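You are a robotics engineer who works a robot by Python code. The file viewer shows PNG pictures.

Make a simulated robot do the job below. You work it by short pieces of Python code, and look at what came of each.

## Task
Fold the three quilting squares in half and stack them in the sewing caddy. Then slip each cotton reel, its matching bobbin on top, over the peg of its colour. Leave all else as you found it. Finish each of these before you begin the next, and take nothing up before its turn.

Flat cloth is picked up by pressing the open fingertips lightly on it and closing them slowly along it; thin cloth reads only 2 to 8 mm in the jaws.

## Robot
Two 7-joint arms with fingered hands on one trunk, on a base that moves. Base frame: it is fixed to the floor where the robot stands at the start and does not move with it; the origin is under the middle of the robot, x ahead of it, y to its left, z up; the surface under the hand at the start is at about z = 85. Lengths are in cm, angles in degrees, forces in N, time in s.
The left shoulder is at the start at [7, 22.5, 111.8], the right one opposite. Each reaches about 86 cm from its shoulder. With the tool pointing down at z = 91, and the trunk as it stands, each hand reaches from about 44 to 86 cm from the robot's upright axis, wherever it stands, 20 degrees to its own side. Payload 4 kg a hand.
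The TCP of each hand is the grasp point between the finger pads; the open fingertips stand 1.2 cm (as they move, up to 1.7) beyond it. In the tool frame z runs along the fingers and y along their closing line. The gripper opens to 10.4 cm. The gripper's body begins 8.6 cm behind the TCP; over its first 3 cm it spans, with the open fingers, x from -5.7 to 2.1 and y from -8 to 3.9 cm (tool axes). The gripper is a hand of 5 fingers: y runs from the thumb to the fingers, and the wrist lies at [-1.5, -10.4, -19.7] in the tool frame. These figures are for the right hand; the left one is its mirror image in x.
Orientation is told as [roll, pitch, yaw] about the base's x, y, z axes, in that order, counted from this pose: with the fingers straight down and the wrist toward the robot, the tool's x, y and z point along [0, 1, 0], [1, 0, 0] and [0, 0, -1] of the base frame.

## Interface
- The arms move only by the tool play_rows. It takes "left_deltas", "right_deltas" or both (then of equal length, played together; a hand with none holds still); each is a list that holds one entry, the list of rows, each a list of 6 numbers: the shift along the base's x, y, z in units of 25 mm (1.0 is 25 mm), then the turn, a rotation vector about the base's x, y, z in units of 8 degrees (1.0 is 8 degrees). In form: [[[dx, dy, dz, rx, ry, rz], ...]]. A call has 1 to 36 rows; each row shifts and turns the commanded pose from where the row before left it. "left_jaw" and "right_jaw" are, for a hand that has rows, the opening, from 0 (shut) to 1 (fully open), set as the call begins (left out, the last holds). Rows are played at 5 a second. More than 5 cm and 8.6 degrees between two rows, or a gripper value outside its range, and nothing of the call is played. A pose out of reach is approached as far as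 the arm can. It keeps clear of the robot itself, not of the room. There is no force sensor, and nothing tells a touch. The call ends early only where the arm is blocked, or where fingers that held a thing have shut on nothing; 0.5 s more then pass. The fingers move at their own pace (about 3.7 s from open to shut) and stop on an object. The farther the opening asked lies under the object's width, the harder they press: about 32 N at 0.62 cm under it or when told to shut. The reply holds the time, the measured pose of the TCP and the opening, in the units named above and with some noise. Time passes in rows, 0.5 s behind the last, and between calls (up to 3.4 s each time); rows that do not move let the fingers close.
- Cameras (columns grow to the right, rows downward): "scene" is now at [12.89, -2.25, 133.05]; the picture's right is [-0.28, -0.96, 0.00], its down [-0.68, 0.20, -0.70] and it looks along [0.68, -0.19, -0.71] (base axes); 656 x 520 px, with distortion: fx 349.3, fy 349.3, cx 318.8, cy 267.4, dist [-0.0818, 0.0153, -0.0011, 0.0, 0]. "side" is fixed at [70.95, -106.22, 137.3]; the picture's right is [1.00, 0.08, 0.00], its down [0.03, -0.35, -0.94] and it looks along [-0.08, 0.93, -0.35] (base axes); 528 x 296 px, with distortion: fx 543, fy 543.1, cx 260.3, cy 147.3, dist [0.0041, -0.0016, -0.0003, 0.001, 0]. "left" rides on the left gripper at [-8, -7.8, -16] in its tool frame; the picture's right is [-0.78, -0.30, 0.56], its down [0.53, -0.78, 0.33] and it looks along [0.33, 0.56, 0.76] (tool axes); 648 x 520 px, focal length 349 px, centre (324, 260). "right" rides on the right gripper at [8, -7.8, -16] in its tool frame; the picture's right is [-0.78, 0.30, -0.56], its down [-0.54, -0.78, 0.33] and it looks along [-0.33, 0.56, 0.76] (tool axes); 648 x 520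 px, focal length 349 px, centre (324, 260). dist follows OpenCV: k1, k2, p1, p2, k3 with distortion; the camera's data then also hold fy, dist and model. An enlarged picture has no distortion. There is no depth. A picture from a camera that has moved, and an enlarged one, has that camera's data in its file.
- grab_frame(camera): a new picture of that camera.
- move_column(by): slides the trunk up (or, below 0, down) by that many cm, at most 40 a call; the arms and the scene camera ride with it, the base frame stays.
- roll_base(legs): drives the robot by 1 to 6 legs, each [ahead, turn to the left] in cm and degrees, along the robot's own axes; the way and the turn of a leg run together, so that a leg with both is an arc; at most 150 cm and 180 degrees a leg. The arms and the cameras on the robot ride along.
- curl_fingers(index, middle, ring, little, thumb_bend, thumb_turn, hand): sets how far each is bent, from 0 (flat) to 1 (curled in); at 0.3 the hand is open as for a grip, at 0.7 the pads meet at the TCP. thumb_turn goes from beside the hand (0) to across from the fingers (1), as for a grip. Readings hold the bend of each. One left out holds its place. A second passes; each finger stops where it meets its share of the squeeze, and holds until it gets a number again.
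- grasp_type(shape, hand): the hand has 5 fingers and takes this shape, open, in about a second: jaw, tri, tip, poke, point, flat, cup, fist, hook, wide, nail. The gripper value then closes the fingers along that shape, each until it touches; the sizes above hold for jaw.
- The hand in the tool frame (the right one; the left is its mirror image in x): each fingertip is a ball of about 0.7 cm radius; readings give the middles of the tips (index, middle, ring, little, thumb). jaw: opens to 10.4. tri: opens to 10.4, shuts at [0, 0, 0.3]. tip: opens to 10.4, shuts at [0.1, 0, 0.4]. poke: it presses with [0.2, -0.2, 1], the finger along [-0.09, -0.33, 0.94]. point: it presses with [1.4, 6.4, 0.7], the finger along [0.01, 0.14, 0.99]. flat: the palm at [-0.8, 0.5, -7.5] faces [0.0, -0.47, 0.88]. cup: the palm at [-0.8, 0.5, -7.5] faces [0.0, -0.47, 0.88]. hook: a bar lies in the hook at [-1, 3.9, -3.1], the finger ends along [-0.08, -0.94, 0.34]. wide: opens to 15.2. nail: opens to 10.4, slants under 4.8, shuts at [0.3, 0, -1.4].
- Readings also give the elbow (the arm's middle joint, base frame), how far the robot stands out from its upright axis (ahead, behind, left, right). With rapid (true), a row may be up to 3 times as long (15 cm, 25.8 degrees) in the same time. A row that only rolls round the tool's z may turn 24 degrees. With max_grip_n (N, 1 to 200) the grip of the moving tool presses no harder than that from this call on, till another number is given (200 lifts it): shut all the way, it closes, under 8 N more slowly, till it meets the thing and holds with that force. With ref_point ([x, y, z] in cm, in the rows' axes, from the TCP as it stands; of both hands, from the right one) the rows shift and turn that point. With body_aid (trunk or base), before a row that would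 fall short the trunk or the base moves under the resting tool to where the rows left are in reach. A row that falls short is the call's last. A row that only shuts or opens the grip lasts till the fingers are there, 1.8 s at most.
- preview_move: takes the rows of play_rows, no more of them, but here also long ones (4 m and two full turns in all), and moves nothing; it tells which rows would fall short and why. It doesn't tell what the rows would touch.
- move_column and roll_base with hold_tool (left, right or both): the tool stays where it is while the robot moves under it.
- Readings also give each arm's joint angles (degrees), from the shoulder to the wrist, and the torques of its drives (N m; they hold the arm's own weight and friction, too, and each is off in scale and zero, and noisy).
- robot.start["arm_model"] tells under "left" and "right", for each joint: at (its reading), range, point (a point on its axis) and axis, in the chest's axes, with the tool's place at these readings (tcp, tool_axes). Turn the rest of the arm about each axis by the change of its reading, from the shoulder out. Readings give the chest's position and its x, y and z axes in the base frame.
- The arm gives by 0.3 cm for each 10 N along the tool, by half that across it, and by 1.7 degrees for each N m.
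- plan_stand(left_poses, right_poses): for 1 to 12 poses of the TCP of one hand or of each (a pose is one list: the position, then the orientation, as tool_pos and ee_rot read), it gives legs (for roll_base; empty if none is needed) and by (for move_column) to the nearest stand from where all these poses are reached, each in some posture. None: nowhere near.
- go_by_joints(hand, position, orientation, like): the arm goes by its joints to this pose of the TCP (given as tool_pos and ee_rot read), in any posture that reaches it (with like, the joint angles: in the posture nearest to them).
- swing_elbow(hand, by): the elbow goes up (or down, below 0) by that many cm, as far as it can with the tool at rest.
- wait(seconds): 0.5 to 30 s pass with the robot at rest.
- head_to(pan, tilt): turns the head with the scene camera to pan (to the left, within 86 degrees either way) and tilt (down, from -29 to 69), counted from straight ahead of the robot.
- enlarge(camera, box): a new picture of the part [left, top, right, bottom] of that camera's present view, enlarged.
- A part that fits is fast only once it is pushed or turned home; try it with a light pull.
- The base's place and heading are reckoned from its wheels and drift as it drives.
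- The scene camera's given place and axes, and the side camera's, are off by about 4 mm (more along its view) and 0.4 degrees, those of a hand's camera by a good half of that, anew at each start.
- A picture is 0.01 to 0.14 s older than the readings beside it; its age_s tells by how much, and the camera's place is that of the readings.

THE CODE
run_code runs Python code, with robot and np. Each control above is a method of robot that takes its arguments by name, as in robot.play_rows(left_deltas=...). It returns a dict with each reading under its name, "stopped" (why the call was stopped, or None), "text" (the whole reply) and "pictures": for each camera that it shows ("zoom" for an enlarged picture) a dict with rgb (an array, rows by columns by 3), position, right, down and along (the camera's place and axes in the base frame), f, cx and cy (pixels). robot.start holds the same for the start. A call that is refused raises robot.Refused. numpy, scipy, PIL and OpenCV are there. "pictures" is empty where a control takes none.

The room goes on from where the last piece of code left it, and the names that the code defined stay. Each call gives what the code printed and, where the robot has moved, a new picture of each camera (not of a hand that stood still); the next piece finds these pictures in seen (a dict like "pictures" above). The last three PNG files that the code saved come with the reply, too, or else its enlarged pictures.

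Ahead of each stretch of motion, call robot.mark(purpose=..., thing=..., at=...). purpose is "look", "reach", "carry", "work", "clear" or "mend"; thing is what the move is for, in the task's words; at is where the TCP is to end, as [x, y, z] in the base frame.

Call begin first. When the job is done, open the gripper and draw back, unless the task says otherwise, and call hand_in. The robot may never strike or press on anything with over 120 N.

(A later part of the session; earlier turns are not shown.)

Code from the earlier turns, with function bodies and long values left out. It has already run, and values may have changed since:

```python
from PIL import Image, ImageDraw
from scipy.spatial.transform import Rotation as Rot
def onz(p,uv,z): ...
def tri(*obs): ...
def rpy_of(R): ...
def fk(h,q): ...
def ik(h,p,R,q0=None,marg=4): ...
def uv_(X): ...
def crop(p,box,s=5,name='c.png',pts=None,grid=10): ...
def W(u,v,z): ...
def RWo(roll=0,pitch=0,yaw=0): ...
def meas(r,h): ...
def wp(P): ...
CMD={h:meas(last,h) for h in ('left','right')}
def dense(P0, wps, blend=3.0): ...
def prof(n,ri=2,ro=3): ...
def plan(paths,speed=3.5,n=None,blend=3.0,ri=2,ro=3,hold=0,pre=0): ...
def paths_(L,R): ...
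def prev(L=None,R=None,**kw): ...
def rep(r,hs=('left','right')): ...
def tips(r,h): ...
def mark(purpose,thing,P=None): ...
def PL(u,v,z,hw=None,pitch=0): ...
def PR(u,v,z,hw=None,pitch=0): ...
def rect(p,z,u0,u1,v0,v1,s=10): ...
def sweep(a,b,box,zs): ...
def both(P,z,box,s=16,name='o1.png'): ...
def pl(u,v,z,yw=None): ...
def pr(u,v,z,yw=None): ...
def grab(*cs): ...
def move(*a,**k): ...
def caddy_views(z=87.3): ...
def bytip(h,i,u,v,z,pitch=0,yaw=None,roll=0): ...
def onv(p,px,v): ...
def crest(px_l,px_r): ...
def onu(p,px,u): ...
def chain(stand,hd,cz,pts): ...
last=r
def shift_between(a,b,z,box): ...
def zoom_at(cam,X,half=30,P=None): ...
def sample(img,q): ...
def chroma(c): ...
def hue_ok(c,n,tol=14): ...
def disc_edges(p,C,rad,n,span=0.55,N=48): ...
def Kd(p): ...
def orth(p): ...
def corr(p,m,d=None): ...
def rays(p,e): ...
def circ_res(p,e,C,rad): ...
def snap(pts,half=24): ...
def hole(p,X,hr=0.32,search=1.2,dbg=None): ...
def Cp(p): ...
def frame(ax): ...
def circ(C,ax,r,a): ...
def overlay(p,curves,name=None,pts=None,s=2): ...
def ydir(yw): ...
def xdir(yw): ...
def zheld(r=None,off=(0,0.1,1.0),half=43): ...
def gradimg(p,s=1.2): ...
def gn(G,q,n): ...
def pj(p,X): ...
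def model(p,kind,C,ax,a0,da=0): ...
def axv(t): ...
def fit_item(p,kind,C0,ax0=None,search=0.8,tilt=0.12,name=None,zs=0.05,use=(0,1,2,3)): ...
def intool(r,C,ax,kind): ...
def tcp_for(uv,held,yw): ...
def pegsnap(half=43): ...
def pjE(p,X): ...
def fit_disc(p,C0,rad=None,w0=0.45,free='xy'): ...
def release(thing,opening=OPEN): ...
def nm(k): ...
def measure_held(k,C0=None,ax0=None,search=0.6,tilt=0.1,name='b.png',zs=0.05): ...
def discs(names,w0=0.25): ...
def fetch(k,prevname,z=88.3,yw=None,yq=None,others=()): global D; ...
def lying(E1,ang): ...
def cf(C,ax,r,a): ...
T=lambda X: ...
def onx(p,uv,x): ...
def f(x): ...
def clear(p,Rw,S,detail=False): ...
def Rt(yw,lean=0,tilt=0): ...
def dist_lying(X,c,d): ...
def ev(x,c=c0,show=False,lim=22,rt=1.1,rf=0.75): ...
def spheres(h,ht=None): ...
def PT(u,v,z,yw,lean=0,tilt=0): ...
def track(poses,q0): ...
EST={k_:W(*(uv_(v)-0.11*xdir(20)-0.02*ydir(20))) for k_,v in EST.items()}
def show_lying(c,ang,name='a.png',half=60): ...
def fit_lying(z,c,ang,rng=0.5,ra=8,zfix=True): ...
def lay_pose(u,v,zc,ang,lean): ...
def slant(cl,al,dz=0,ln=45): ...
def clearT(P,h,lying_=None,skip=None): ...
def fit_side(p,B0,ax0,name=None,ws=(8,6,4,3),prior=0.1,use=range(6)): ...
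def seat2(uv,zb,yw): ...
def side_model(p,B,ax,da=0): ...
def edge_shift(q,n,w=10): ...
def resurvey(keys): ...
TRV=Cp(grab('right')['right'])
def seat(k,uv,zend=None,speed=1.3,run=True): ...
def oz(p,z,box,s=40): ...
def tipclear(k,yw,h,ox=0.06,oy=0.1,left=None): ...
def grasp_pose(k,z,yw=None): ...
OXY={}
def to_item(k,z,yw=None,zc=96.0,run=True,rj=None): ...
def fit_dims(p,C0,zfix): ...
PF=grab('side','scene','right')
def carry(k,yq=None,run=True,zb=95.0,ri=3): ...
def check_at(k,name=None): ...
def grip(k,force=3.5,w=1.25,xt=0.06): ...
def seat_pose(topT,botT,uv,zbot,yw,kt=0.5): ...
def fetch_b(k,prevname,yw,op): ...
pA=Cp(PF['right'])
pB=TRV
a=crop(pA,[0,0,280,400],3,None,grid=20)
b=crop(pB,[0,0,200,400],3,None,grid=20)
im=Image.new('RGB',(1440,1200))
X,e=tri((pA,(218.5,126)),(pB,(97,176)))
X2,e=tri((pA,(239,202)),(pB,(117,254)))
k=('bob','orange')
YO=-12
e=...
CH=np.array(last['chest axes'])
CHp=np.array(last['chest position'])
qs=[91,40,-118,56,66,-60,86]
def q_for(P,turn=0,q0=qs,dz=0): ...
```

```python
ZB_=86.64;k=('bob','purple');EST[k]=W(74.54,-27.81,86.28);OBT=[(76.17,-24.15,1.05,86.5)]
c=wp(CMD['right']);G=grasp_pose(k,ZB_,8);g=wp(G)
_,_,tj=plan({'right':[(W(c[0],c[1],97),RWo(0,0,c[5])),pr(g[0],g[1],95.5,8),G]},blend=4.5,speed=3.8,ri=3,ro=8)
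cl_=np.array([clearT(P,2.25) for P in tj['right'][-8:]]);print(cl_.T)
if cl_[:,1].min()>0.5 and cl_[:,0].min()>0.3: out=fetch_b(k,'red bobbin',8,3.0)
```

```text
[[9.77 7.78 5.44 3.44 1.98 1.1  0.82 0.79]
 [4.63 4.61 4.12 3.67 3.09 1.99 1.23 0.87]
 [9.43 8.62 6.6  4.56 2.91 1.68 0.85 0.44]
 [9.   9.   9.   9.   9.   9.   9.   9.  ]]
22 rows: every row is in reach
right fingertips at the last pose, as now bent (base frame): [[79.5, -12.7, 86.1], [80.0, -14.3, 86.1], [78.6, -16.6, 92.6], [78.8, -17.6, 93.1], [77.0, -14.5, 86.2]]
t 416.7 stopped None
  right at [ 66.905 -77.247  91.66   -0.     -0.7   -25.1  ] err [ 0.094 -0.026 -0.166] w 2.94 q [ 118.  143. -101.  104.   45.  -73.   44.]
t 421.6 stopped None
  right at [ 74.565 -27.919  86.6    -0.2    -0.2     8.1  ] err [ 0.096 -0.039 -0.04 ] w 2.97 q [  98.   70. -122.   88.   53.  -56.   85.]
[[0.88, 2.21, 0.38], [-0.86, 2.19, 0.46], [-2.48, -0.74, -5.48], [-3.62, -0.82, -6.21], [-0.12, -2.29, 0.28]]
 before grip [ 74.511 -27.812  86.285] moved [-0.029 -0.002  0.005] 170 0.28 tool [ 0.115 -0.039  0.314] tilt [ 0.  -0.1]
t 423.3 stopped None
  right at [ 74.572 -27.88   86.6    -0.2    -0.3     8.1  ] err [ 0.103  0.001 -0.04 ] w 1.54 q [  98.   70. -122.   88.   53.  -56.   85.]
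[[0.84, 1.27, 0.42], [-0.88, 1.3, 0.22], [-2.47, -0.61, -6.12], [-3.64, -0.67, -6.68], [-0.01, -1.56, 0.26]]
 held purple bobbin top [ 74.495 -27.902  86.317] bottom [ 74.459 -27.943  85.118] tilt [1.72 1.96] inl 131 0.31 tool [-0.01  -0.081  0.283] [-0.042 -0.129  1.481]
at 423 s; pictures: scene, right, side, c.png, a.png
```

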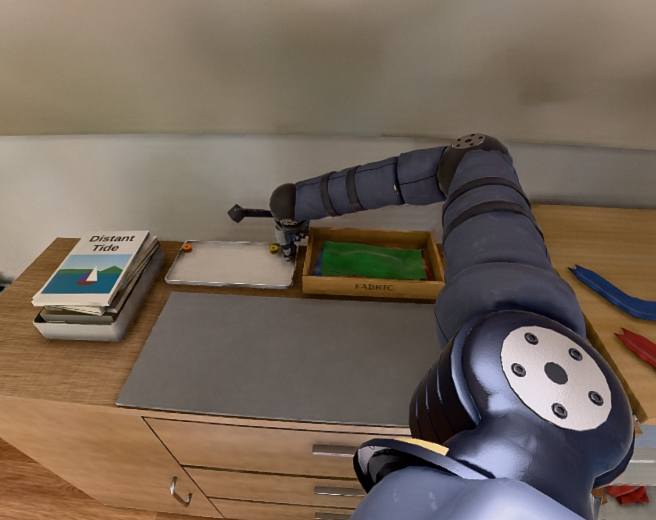

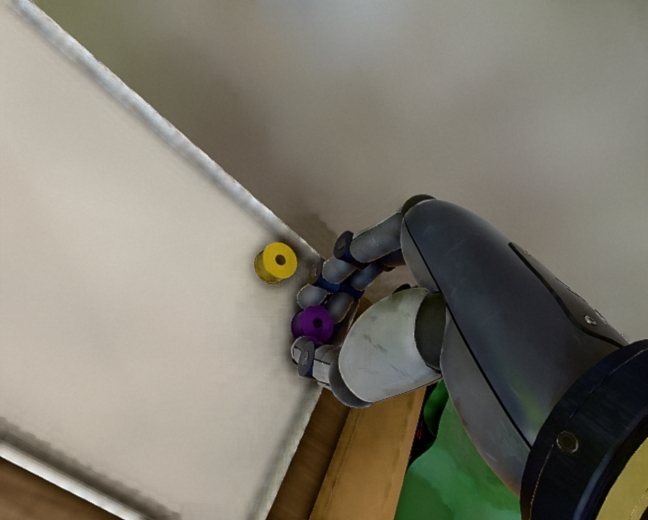

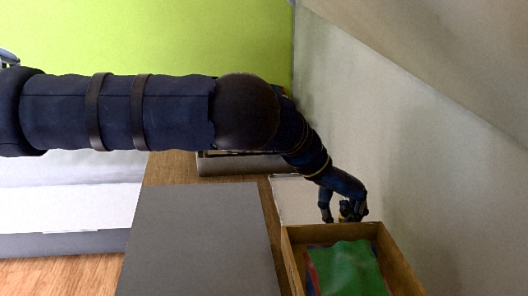

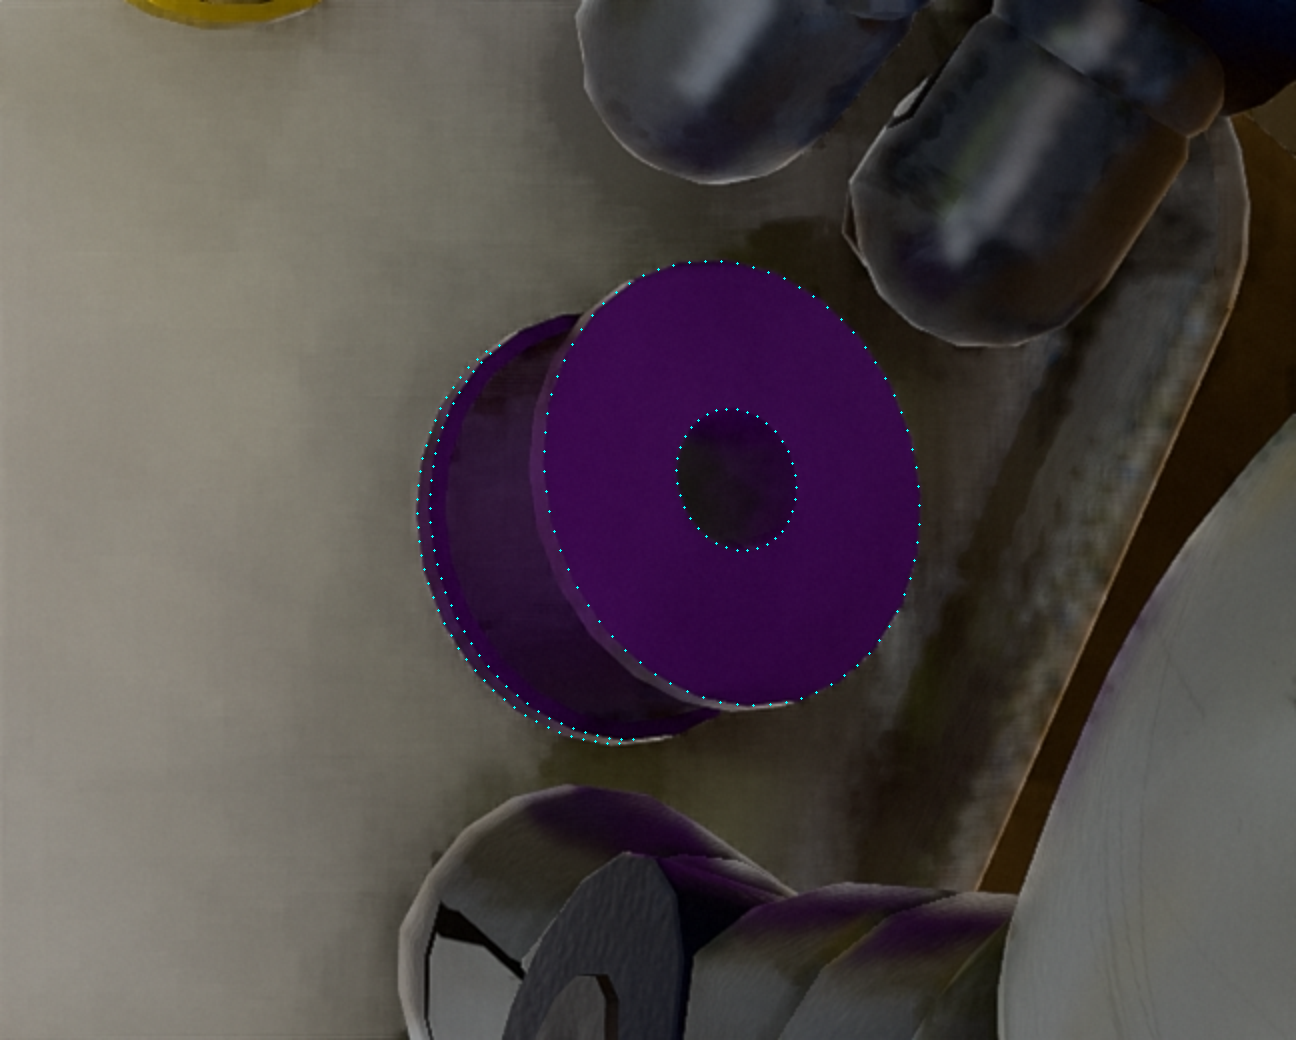

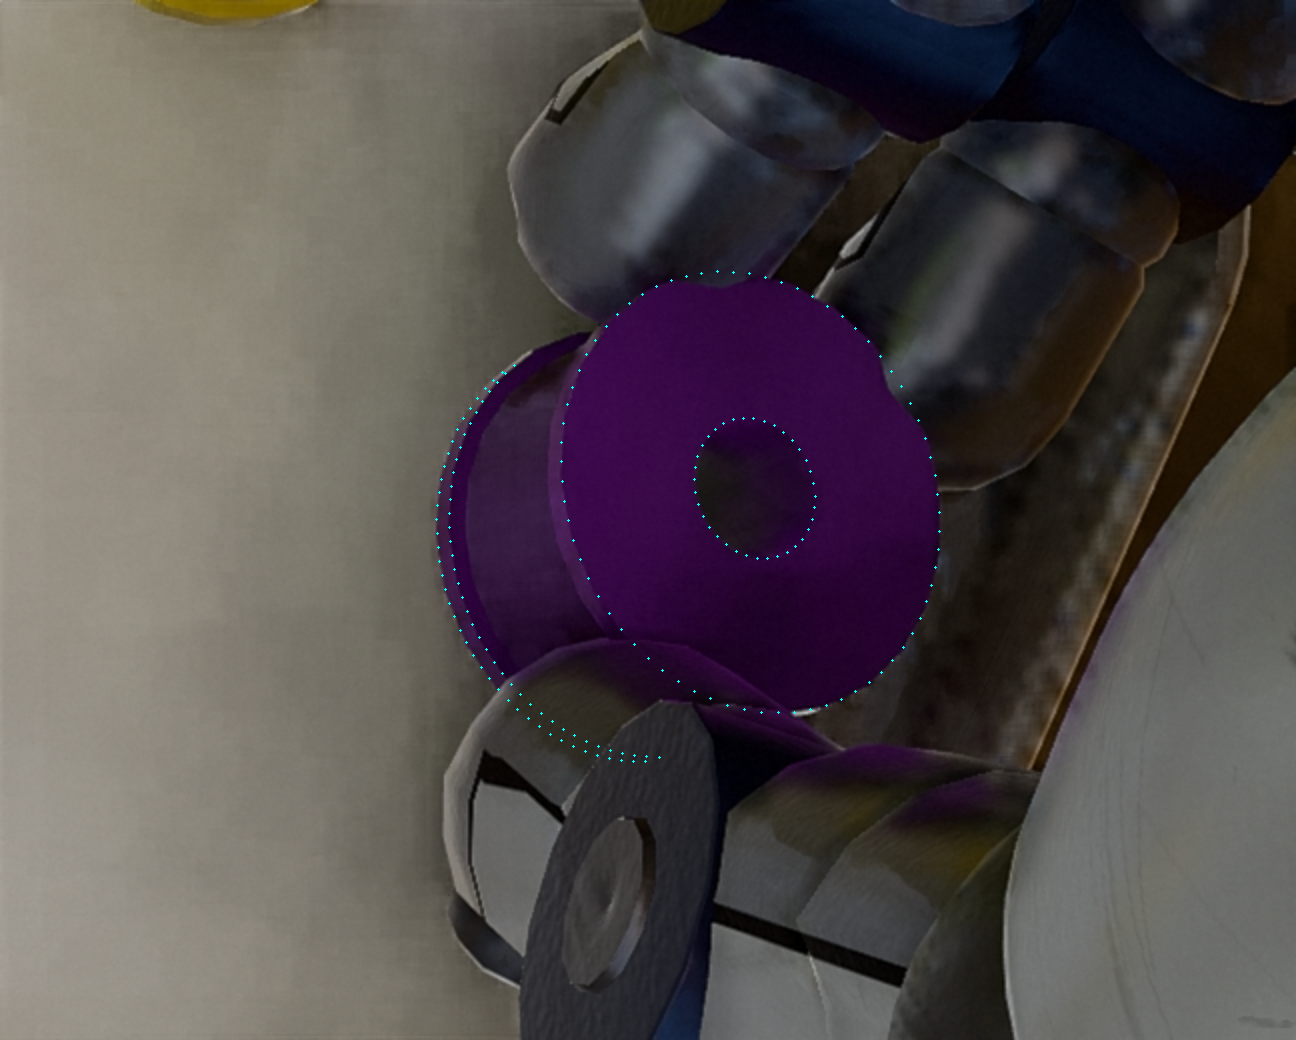

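```python
ky=('bob','yellow');z=Cp(zoom_at('right',EST[ky],44));C,ax,n,e=fit_item(z,'bob',EST[ky],zs=0.01);print('yellow bobbin',uv_(C),n,e);EST[ky]=C
CMD['right']=(CMD['right'][0]+W(0.07,-0.03,-0.06),CMD['right'][1])
if 'every row is in reach' in carry(k,-10,run=False,ri=4)['text']:
    carry(k,-10,ri=4);measure_held(k,zs=0.1);D=discs(['purple','orange'])
```

```text
yellow bobbin [ 76.136 -24.175  86.281] 140 0.27
20 rows: every row is in reach
right fingertips at the last pose, as now bent (base frame): [[89.2, -55.8, 94.2], [89.3, -57.5, 94.3], [87.2, -59.3, 100.6], [87.1, -60.4, 101.2], [86.4, -56.7, 94.2]]
t 427.6 stopped None
  right at [ 76.294 -71.68   94.51    0.5    -0.9    -9.9  ] err [ 0.022 -0.026 -0.124] w 1.43 q [ 114.  125. -102.   89.   57.  -65.   33.]
[[0.75, 1.21, 0.45], [-0.89, 1.25, 0.43], [-2.52, -0.7, -5.95], [-3.75, -0.7, -6.63], [-0.01, -1.56, 0.26]]
 held purple bobbin top [ 76.2   -71.713  94.215] bottom [ 76.198 -71.688  93.015] tilt [ 0.11 -1.16] inl 137 0.25 tool [-0.051 -0.091  0.294] [-0.038 -0.117  1.493]
 disc purple 108 [ 76.138 -71.65 ] [-0.039  0.005]
 disc orange 109 [ 76.156 -66.046] [-0.035  0.004]
at 428 s; pictures: scene, right, side, b.png
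```

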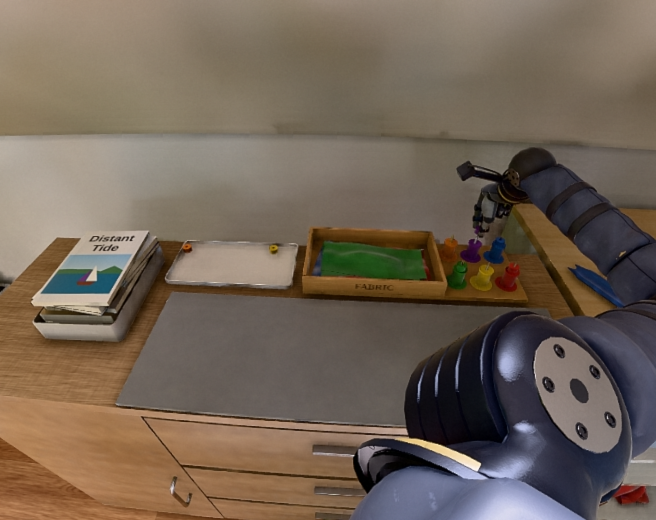

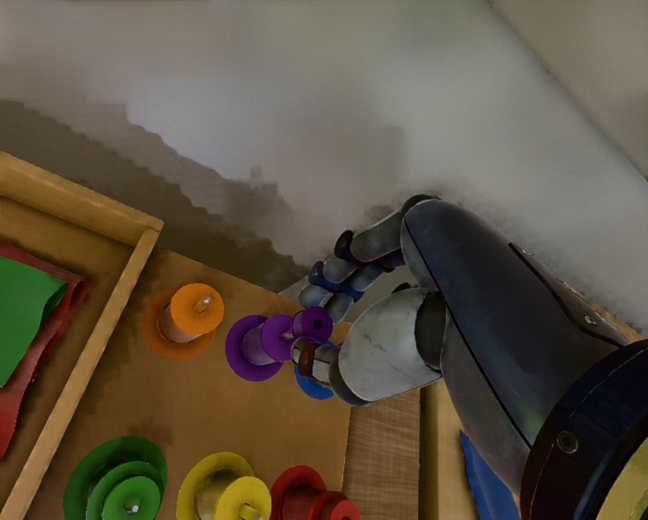

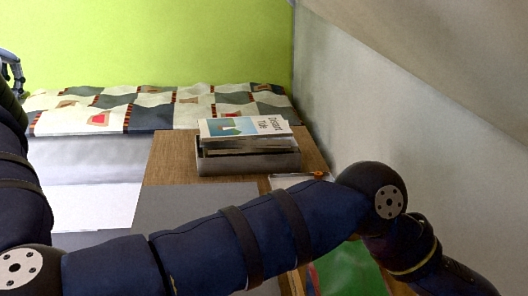

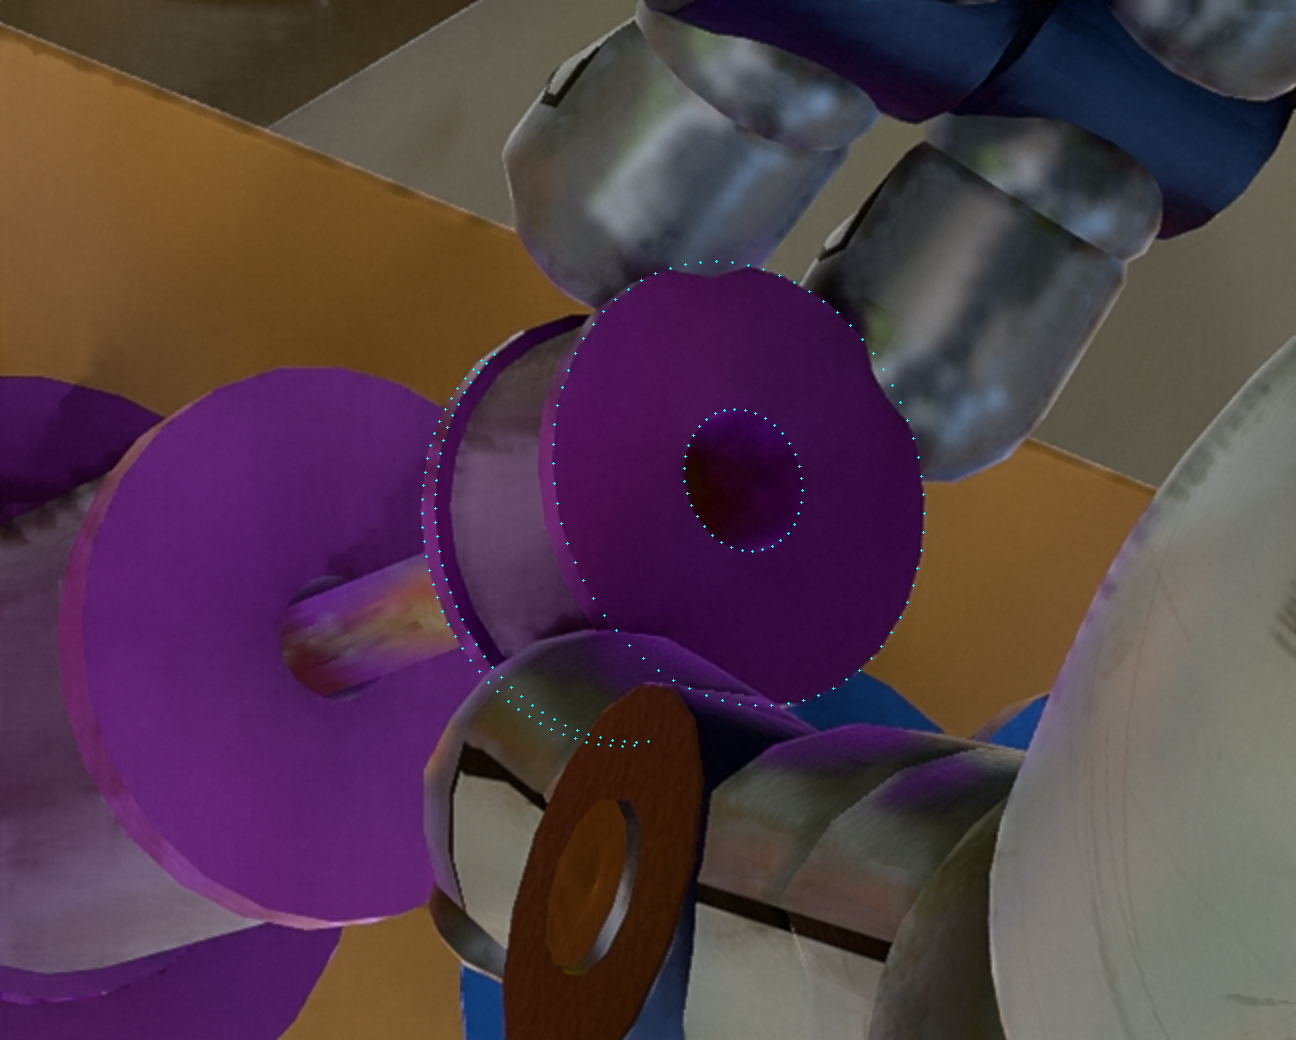

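```python
seat(k,D['purple'],zend=90.3,speed=0.8)
```

```text
t 429.3 stopped None
  right at [ 76.271 -71.635  91.7    -0.1    -0.6    -9.8  ] err [ 0.04  -0.028 -0.094] w 1.43 q [ 114.  126. -106.   88.   56.  -61.   34.]
[[0.75, 1.21, 0.45], [-0.89, 1.25, 0.43], [-2.52, -0.7, -5.95], [-3.75, -0.7, -6.63], [-0.01, -1.56, 0.26]]
 held purple bobbin top [ 76.196 -71.661  91.42 ] bottom [ 76.194 -71.644  90.221] tilt [ 0.12 -0.79] inl 124 0.31 tool [-0.038 -0.073  0.279] [-0.02  -0.091  1.479]
 slip in hand [ 0.013  0.019 -0.015]
at 429 s; pictures: scene, right, side, b.png
```

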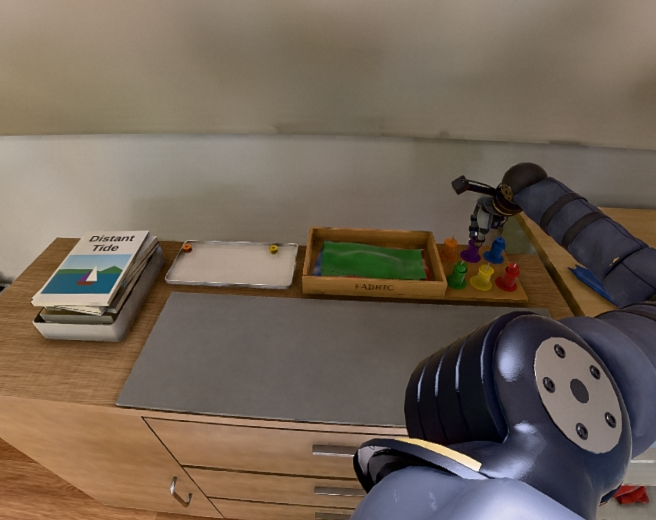

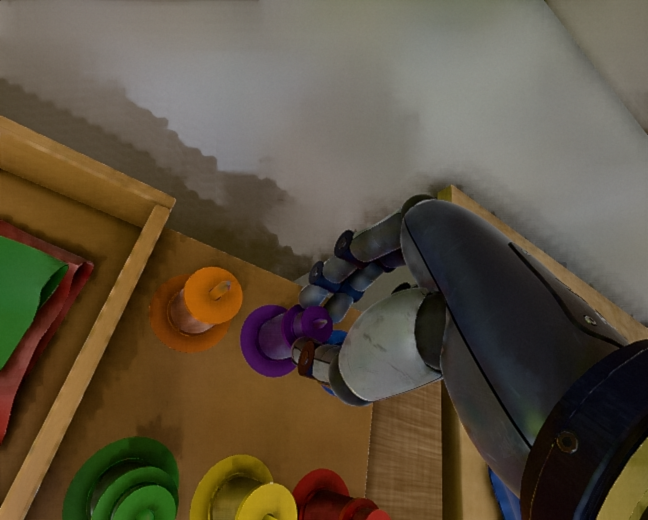

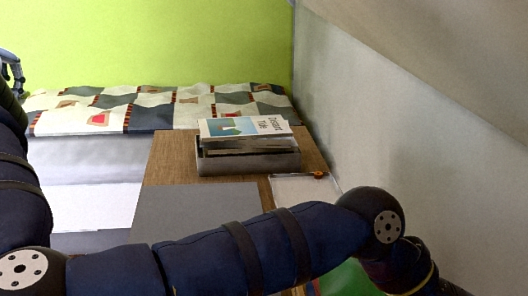

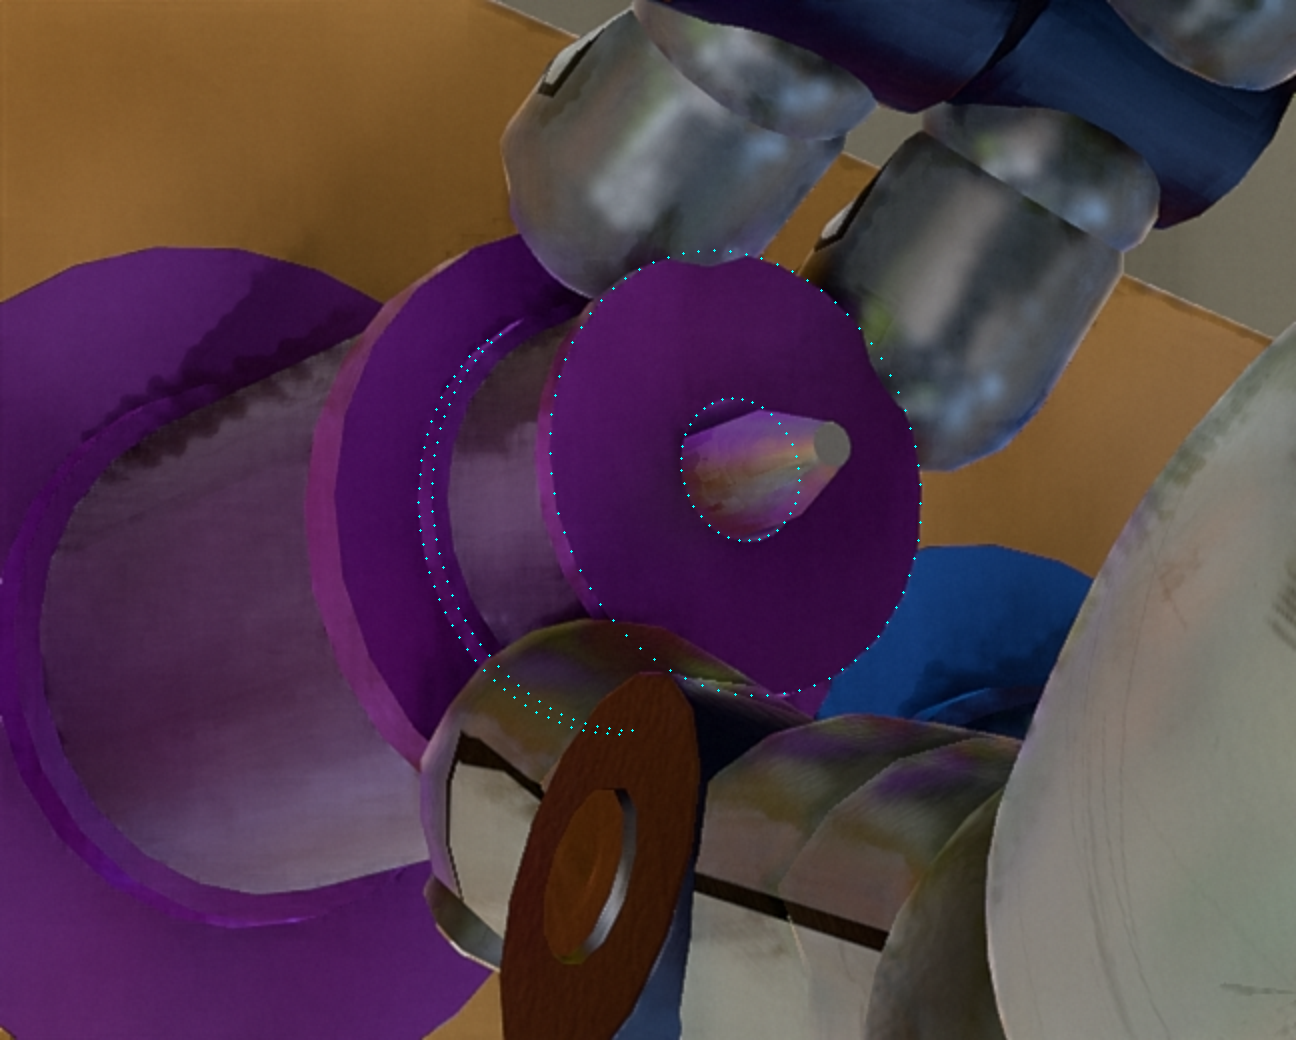

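```python
ZB_=86.63;k=('bob','yellow');out=fetch_b(k,'purple bobbin',92,3.0)
print(carry(k,-15,run=False,ri=4)['text'][:40])
```

```text
23 rows: every row is in reach
right fingertips at the last pose, as now bent (base frame): [[78.3, -9.0, 86.2], [79.9, -8.6, 86.2], [81.9, -10.1, 92.6], [83.1, -10.0, 93.2], [79.7, -11.6, 86.3]]
t 430.9 stopped None
  right at [ 76.271 -71.635  91.7    -0.1    -0.6    -9.8  ] err [ 0.04  -0.028 -0.094] w 2.89 q [ 114.  126. -106.   88.   56.  -61.   34.]
t 435.9 stopped None
  right at [ 76.207 -24.235  86.62    0.      0.2    91.8  ] err [ 0.009  0.018 -0.01 ] w 2.89 q [  86.   61. -111.   49.  142.  -52.  -69.]
[[0.87, 2.25, 0.4], [-0.88, 2.23, 0.42], [-2.49, -0.71, -5.53], [-3.69, -0.77, -6.17], [-0.03, -2.3, 0.27]]
 before grip [ 76.154 -24.15   86.305] moved [0.018 0.025 0.024] 148 0.26 tool [0.051 0.087 0.315] tilt [ 0.1 -0.2]
t 437.5 stopped None
  right at [ 76.205 -24.245  86.58    0.      0.2    91.8  ] err [ 0.007  0.008 -0.05 ] w 1.62 q [  86.   61. -111.   49.  142.  -52.  -69.]
[[0.88, 1.31, 0.39], [-0.79, 1.43, 0.3], [-2.54, -0.61, -6.13], [-3.62, -0.68, -6.72], [-0.02, -1.46, 0.28]]
 held yellow bobbin top [ 76.18  -24.175  86.351] bottom [ 76.176 -24.218  85.151] tilt [0.18 2.03] inl 115 0.28 tool [0.023 0.071 0.229] [0.028 0.033 1.428]
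24 rows: every row is in reach
right fingertips at the last pose, as now bent (base frame): [[80.1, -57.5, 94.1], [80.2, -59.3, 94.2], [77.7, -60.7, 100.6], [77.6, -61.8, 101.2], [77.2, -58.2, 94.2]]
every row is in reach
right fingertips a
at 438 s; pictures: scene, right, side, c.png, a.png
```

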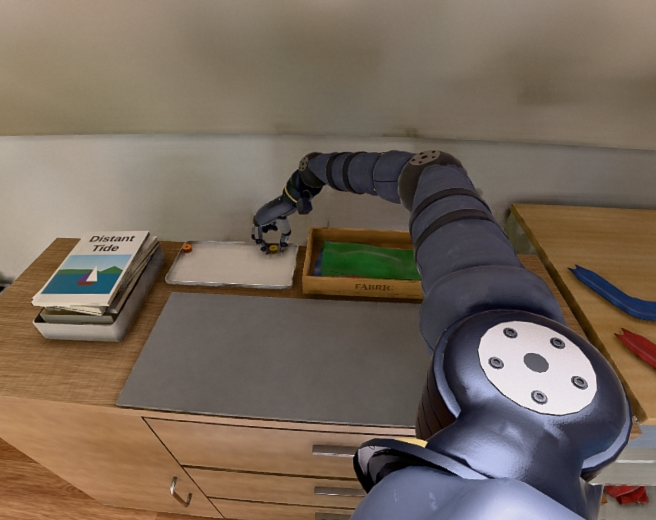

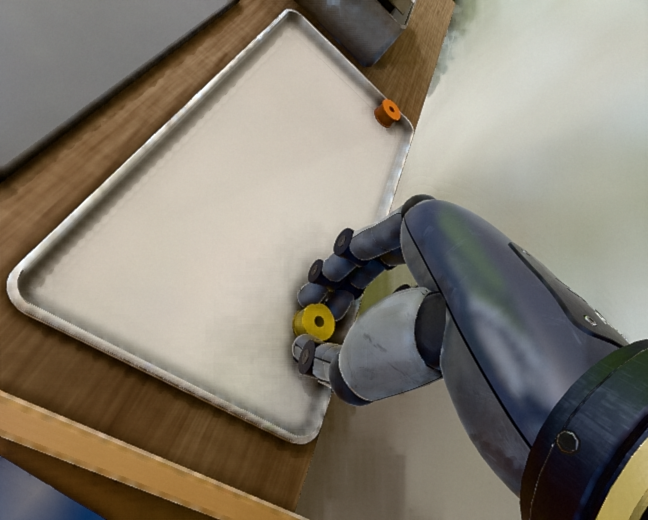

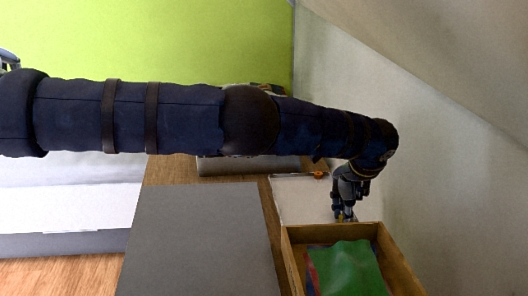

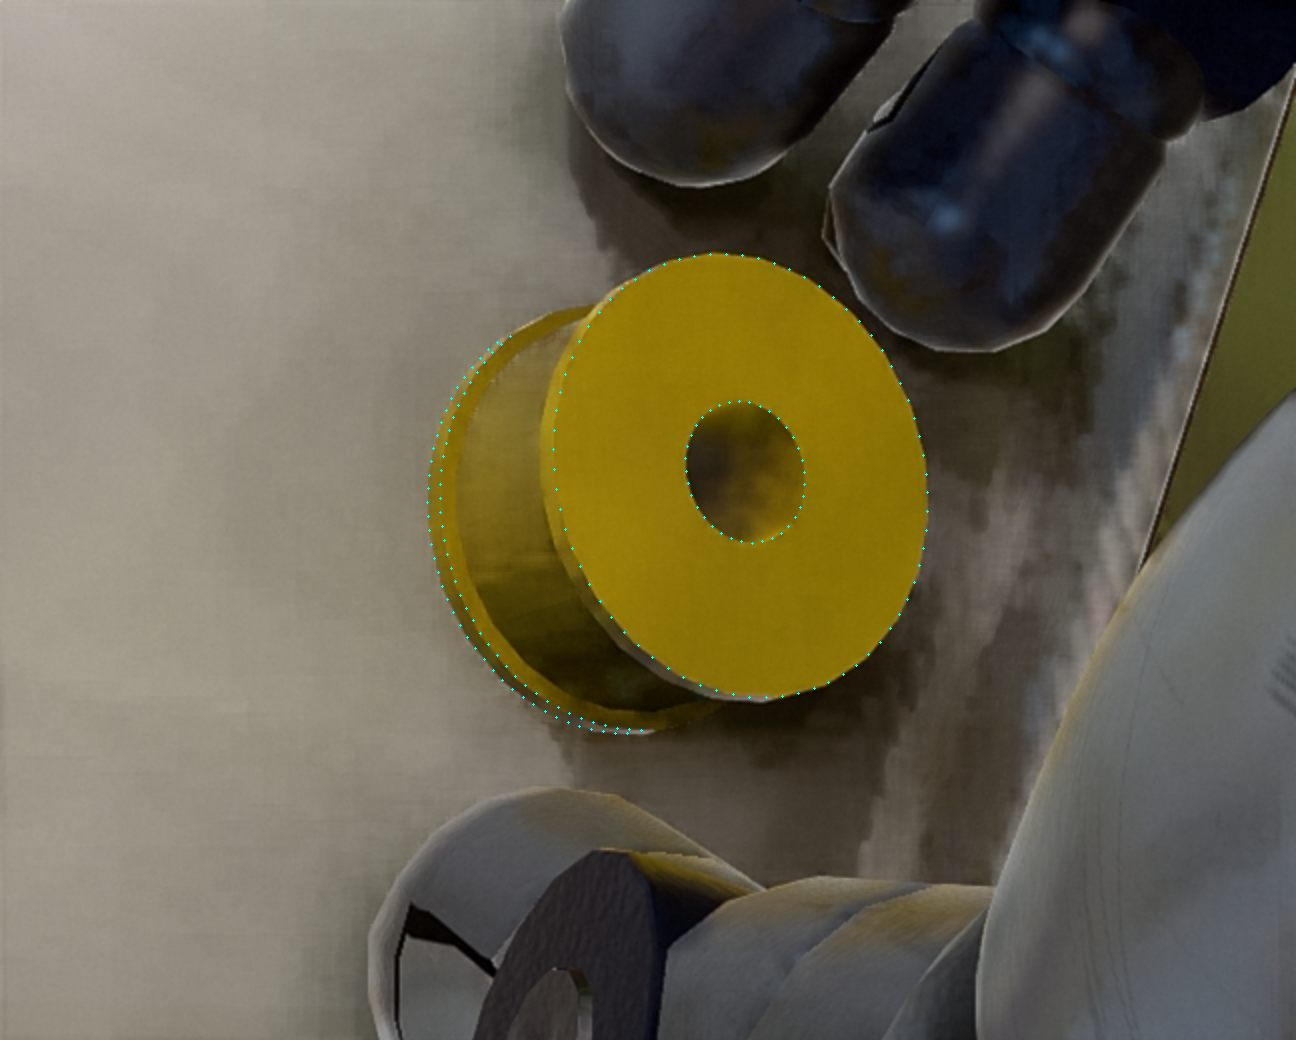

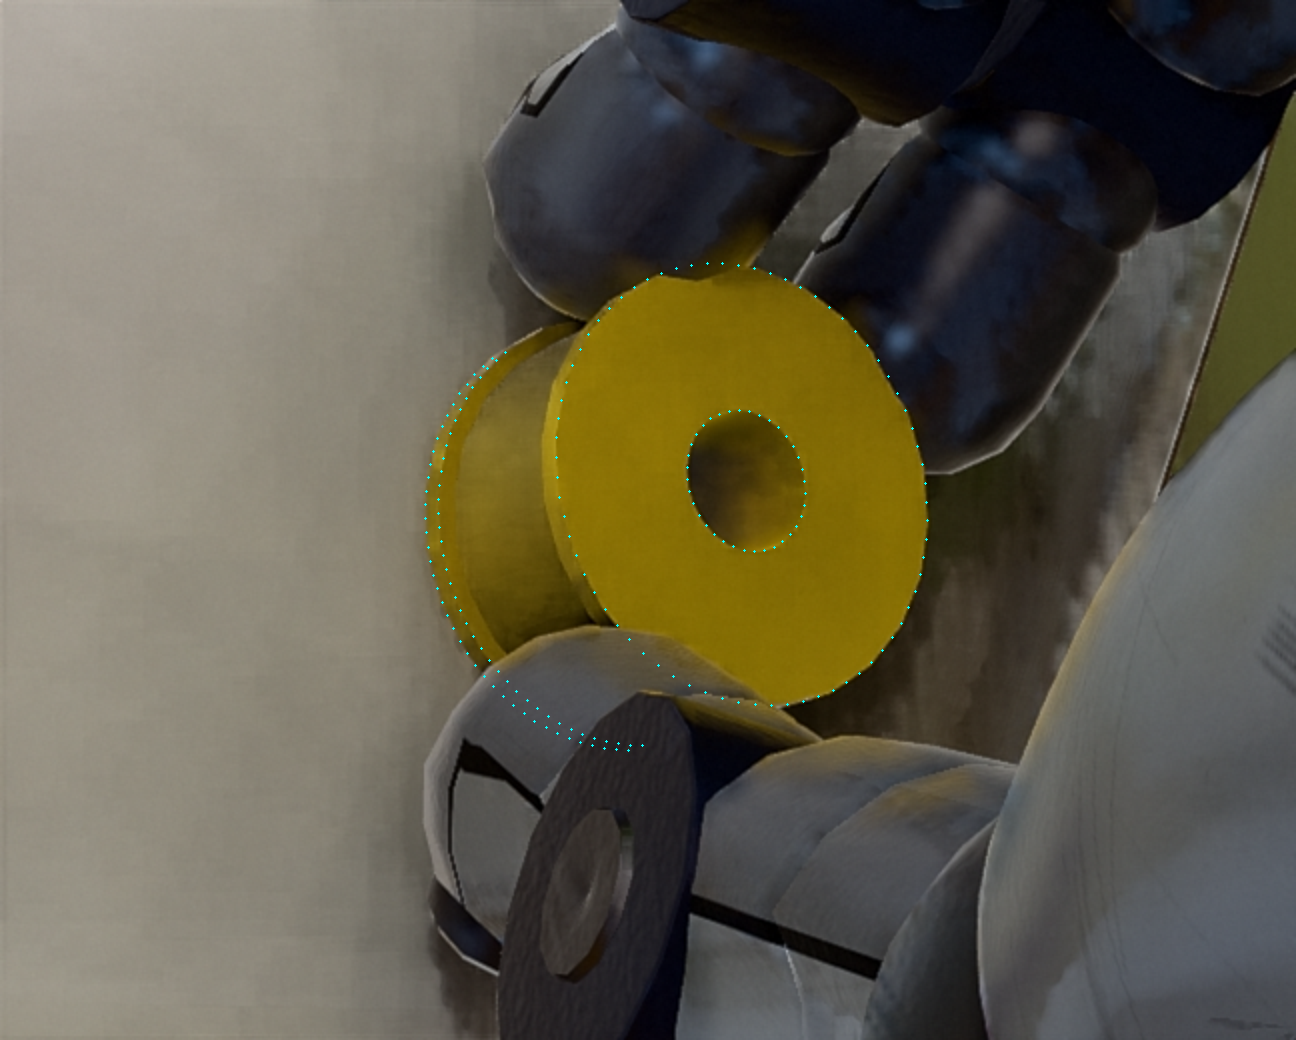

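```python
carry(k,-15,ri=4);measure_held(k,zs=0.1);D=discs(['yellow','green'])
```

```text
t 442.6 stopped None
  right at [ 66.923 -71.607  94.51   -0.3    -0.9   -15.   ] err [ 0.028  0.028 -0.068] w 1.65 q [112. 140. -99. 111.  51. -73.  43.]
[[0.88, 1.31, 0.39], [-0.82, 1.41, 0.32], [-2.5, -0.53, -6.19], [-3.62, -0.68, -6.72], [-0.02, -1.46, 0.28]]
 held yellow bobbin top [ 66.914 -71.686  94.301] bottom [ 66.912 -71.679  93.101] tilt [ 0.09 -0.35] inl 123 0.21 tool [-0.077  0.008  0.21 ] [-0.065 -0.015  1.41 ]
 disc yellow 109 [ 66.937 -71.646] [-0.022 -0.02 ]
 disc green 108 [ 66.957 -66.045] [-0.02  -0.024]
at 443 s; pictures: scene, right, side, b.png
```

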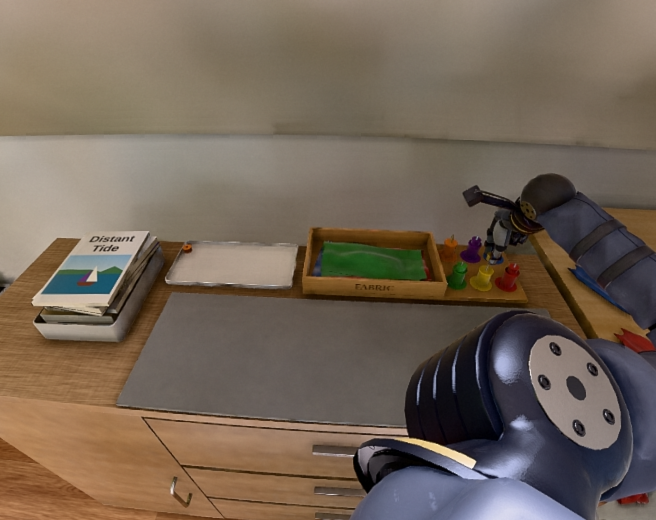

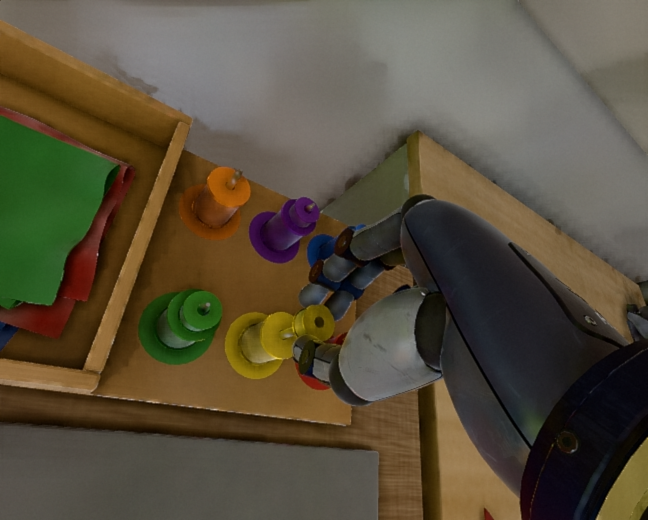

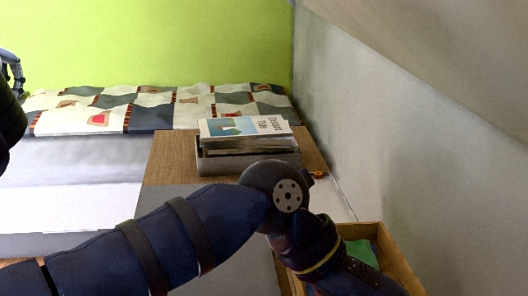

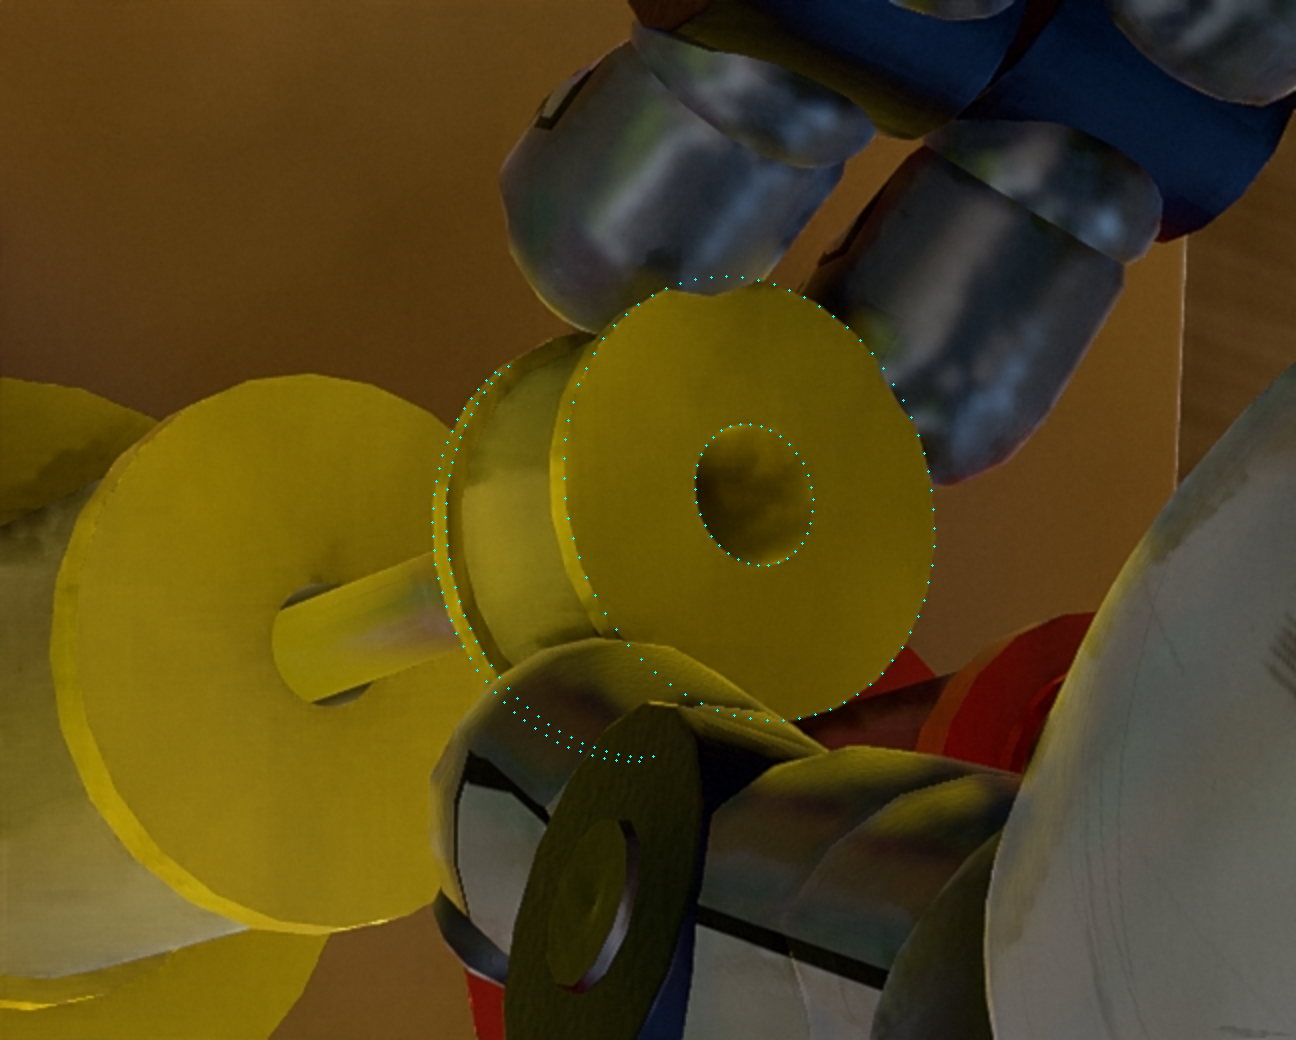

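```python
seat(k,D['yellow'],zend=90.28,speed=0.8);print(last['stands out'],last['robot x, y, heading'],last['left_elbow'],last['right_elbow'])
```

```text
t 444.3 stopped None
  right at [ 66.945 -71.54   91.64   -0.5    -0.5   -15.   ] err [ 0.005  0.048 -0.049] w 1.65 q [ 113.  140. -104.  110.   48.  -70.   44.]
[[0.88, 1.31, 0.39], [-0.82, 1.41, 0.32], [-2.5, -0.53, -6.19], [-3.62, -0.68, -6.72], [-0.02, -1.46, 0.28]]
 held yellow bobbin top [ 66.943 -71.617  91.417] bottom [ 66.93  -71.614  90.217] tilt [ 0.61 -0.15] inl 119 0.27 tool [-0.073  0.015  0.224] [-0.063 -0.008  1.423]
 slip in hand [0.004 0.007 0.014]
[52.0, 27.0, 59.0, 77.0] [7.02, -43.59, 66.1] [-31.4, -2.5, 114.8] [42.2, -75.6, 107.8]
at 444 s; pictures: scene, right, side, b.png
```

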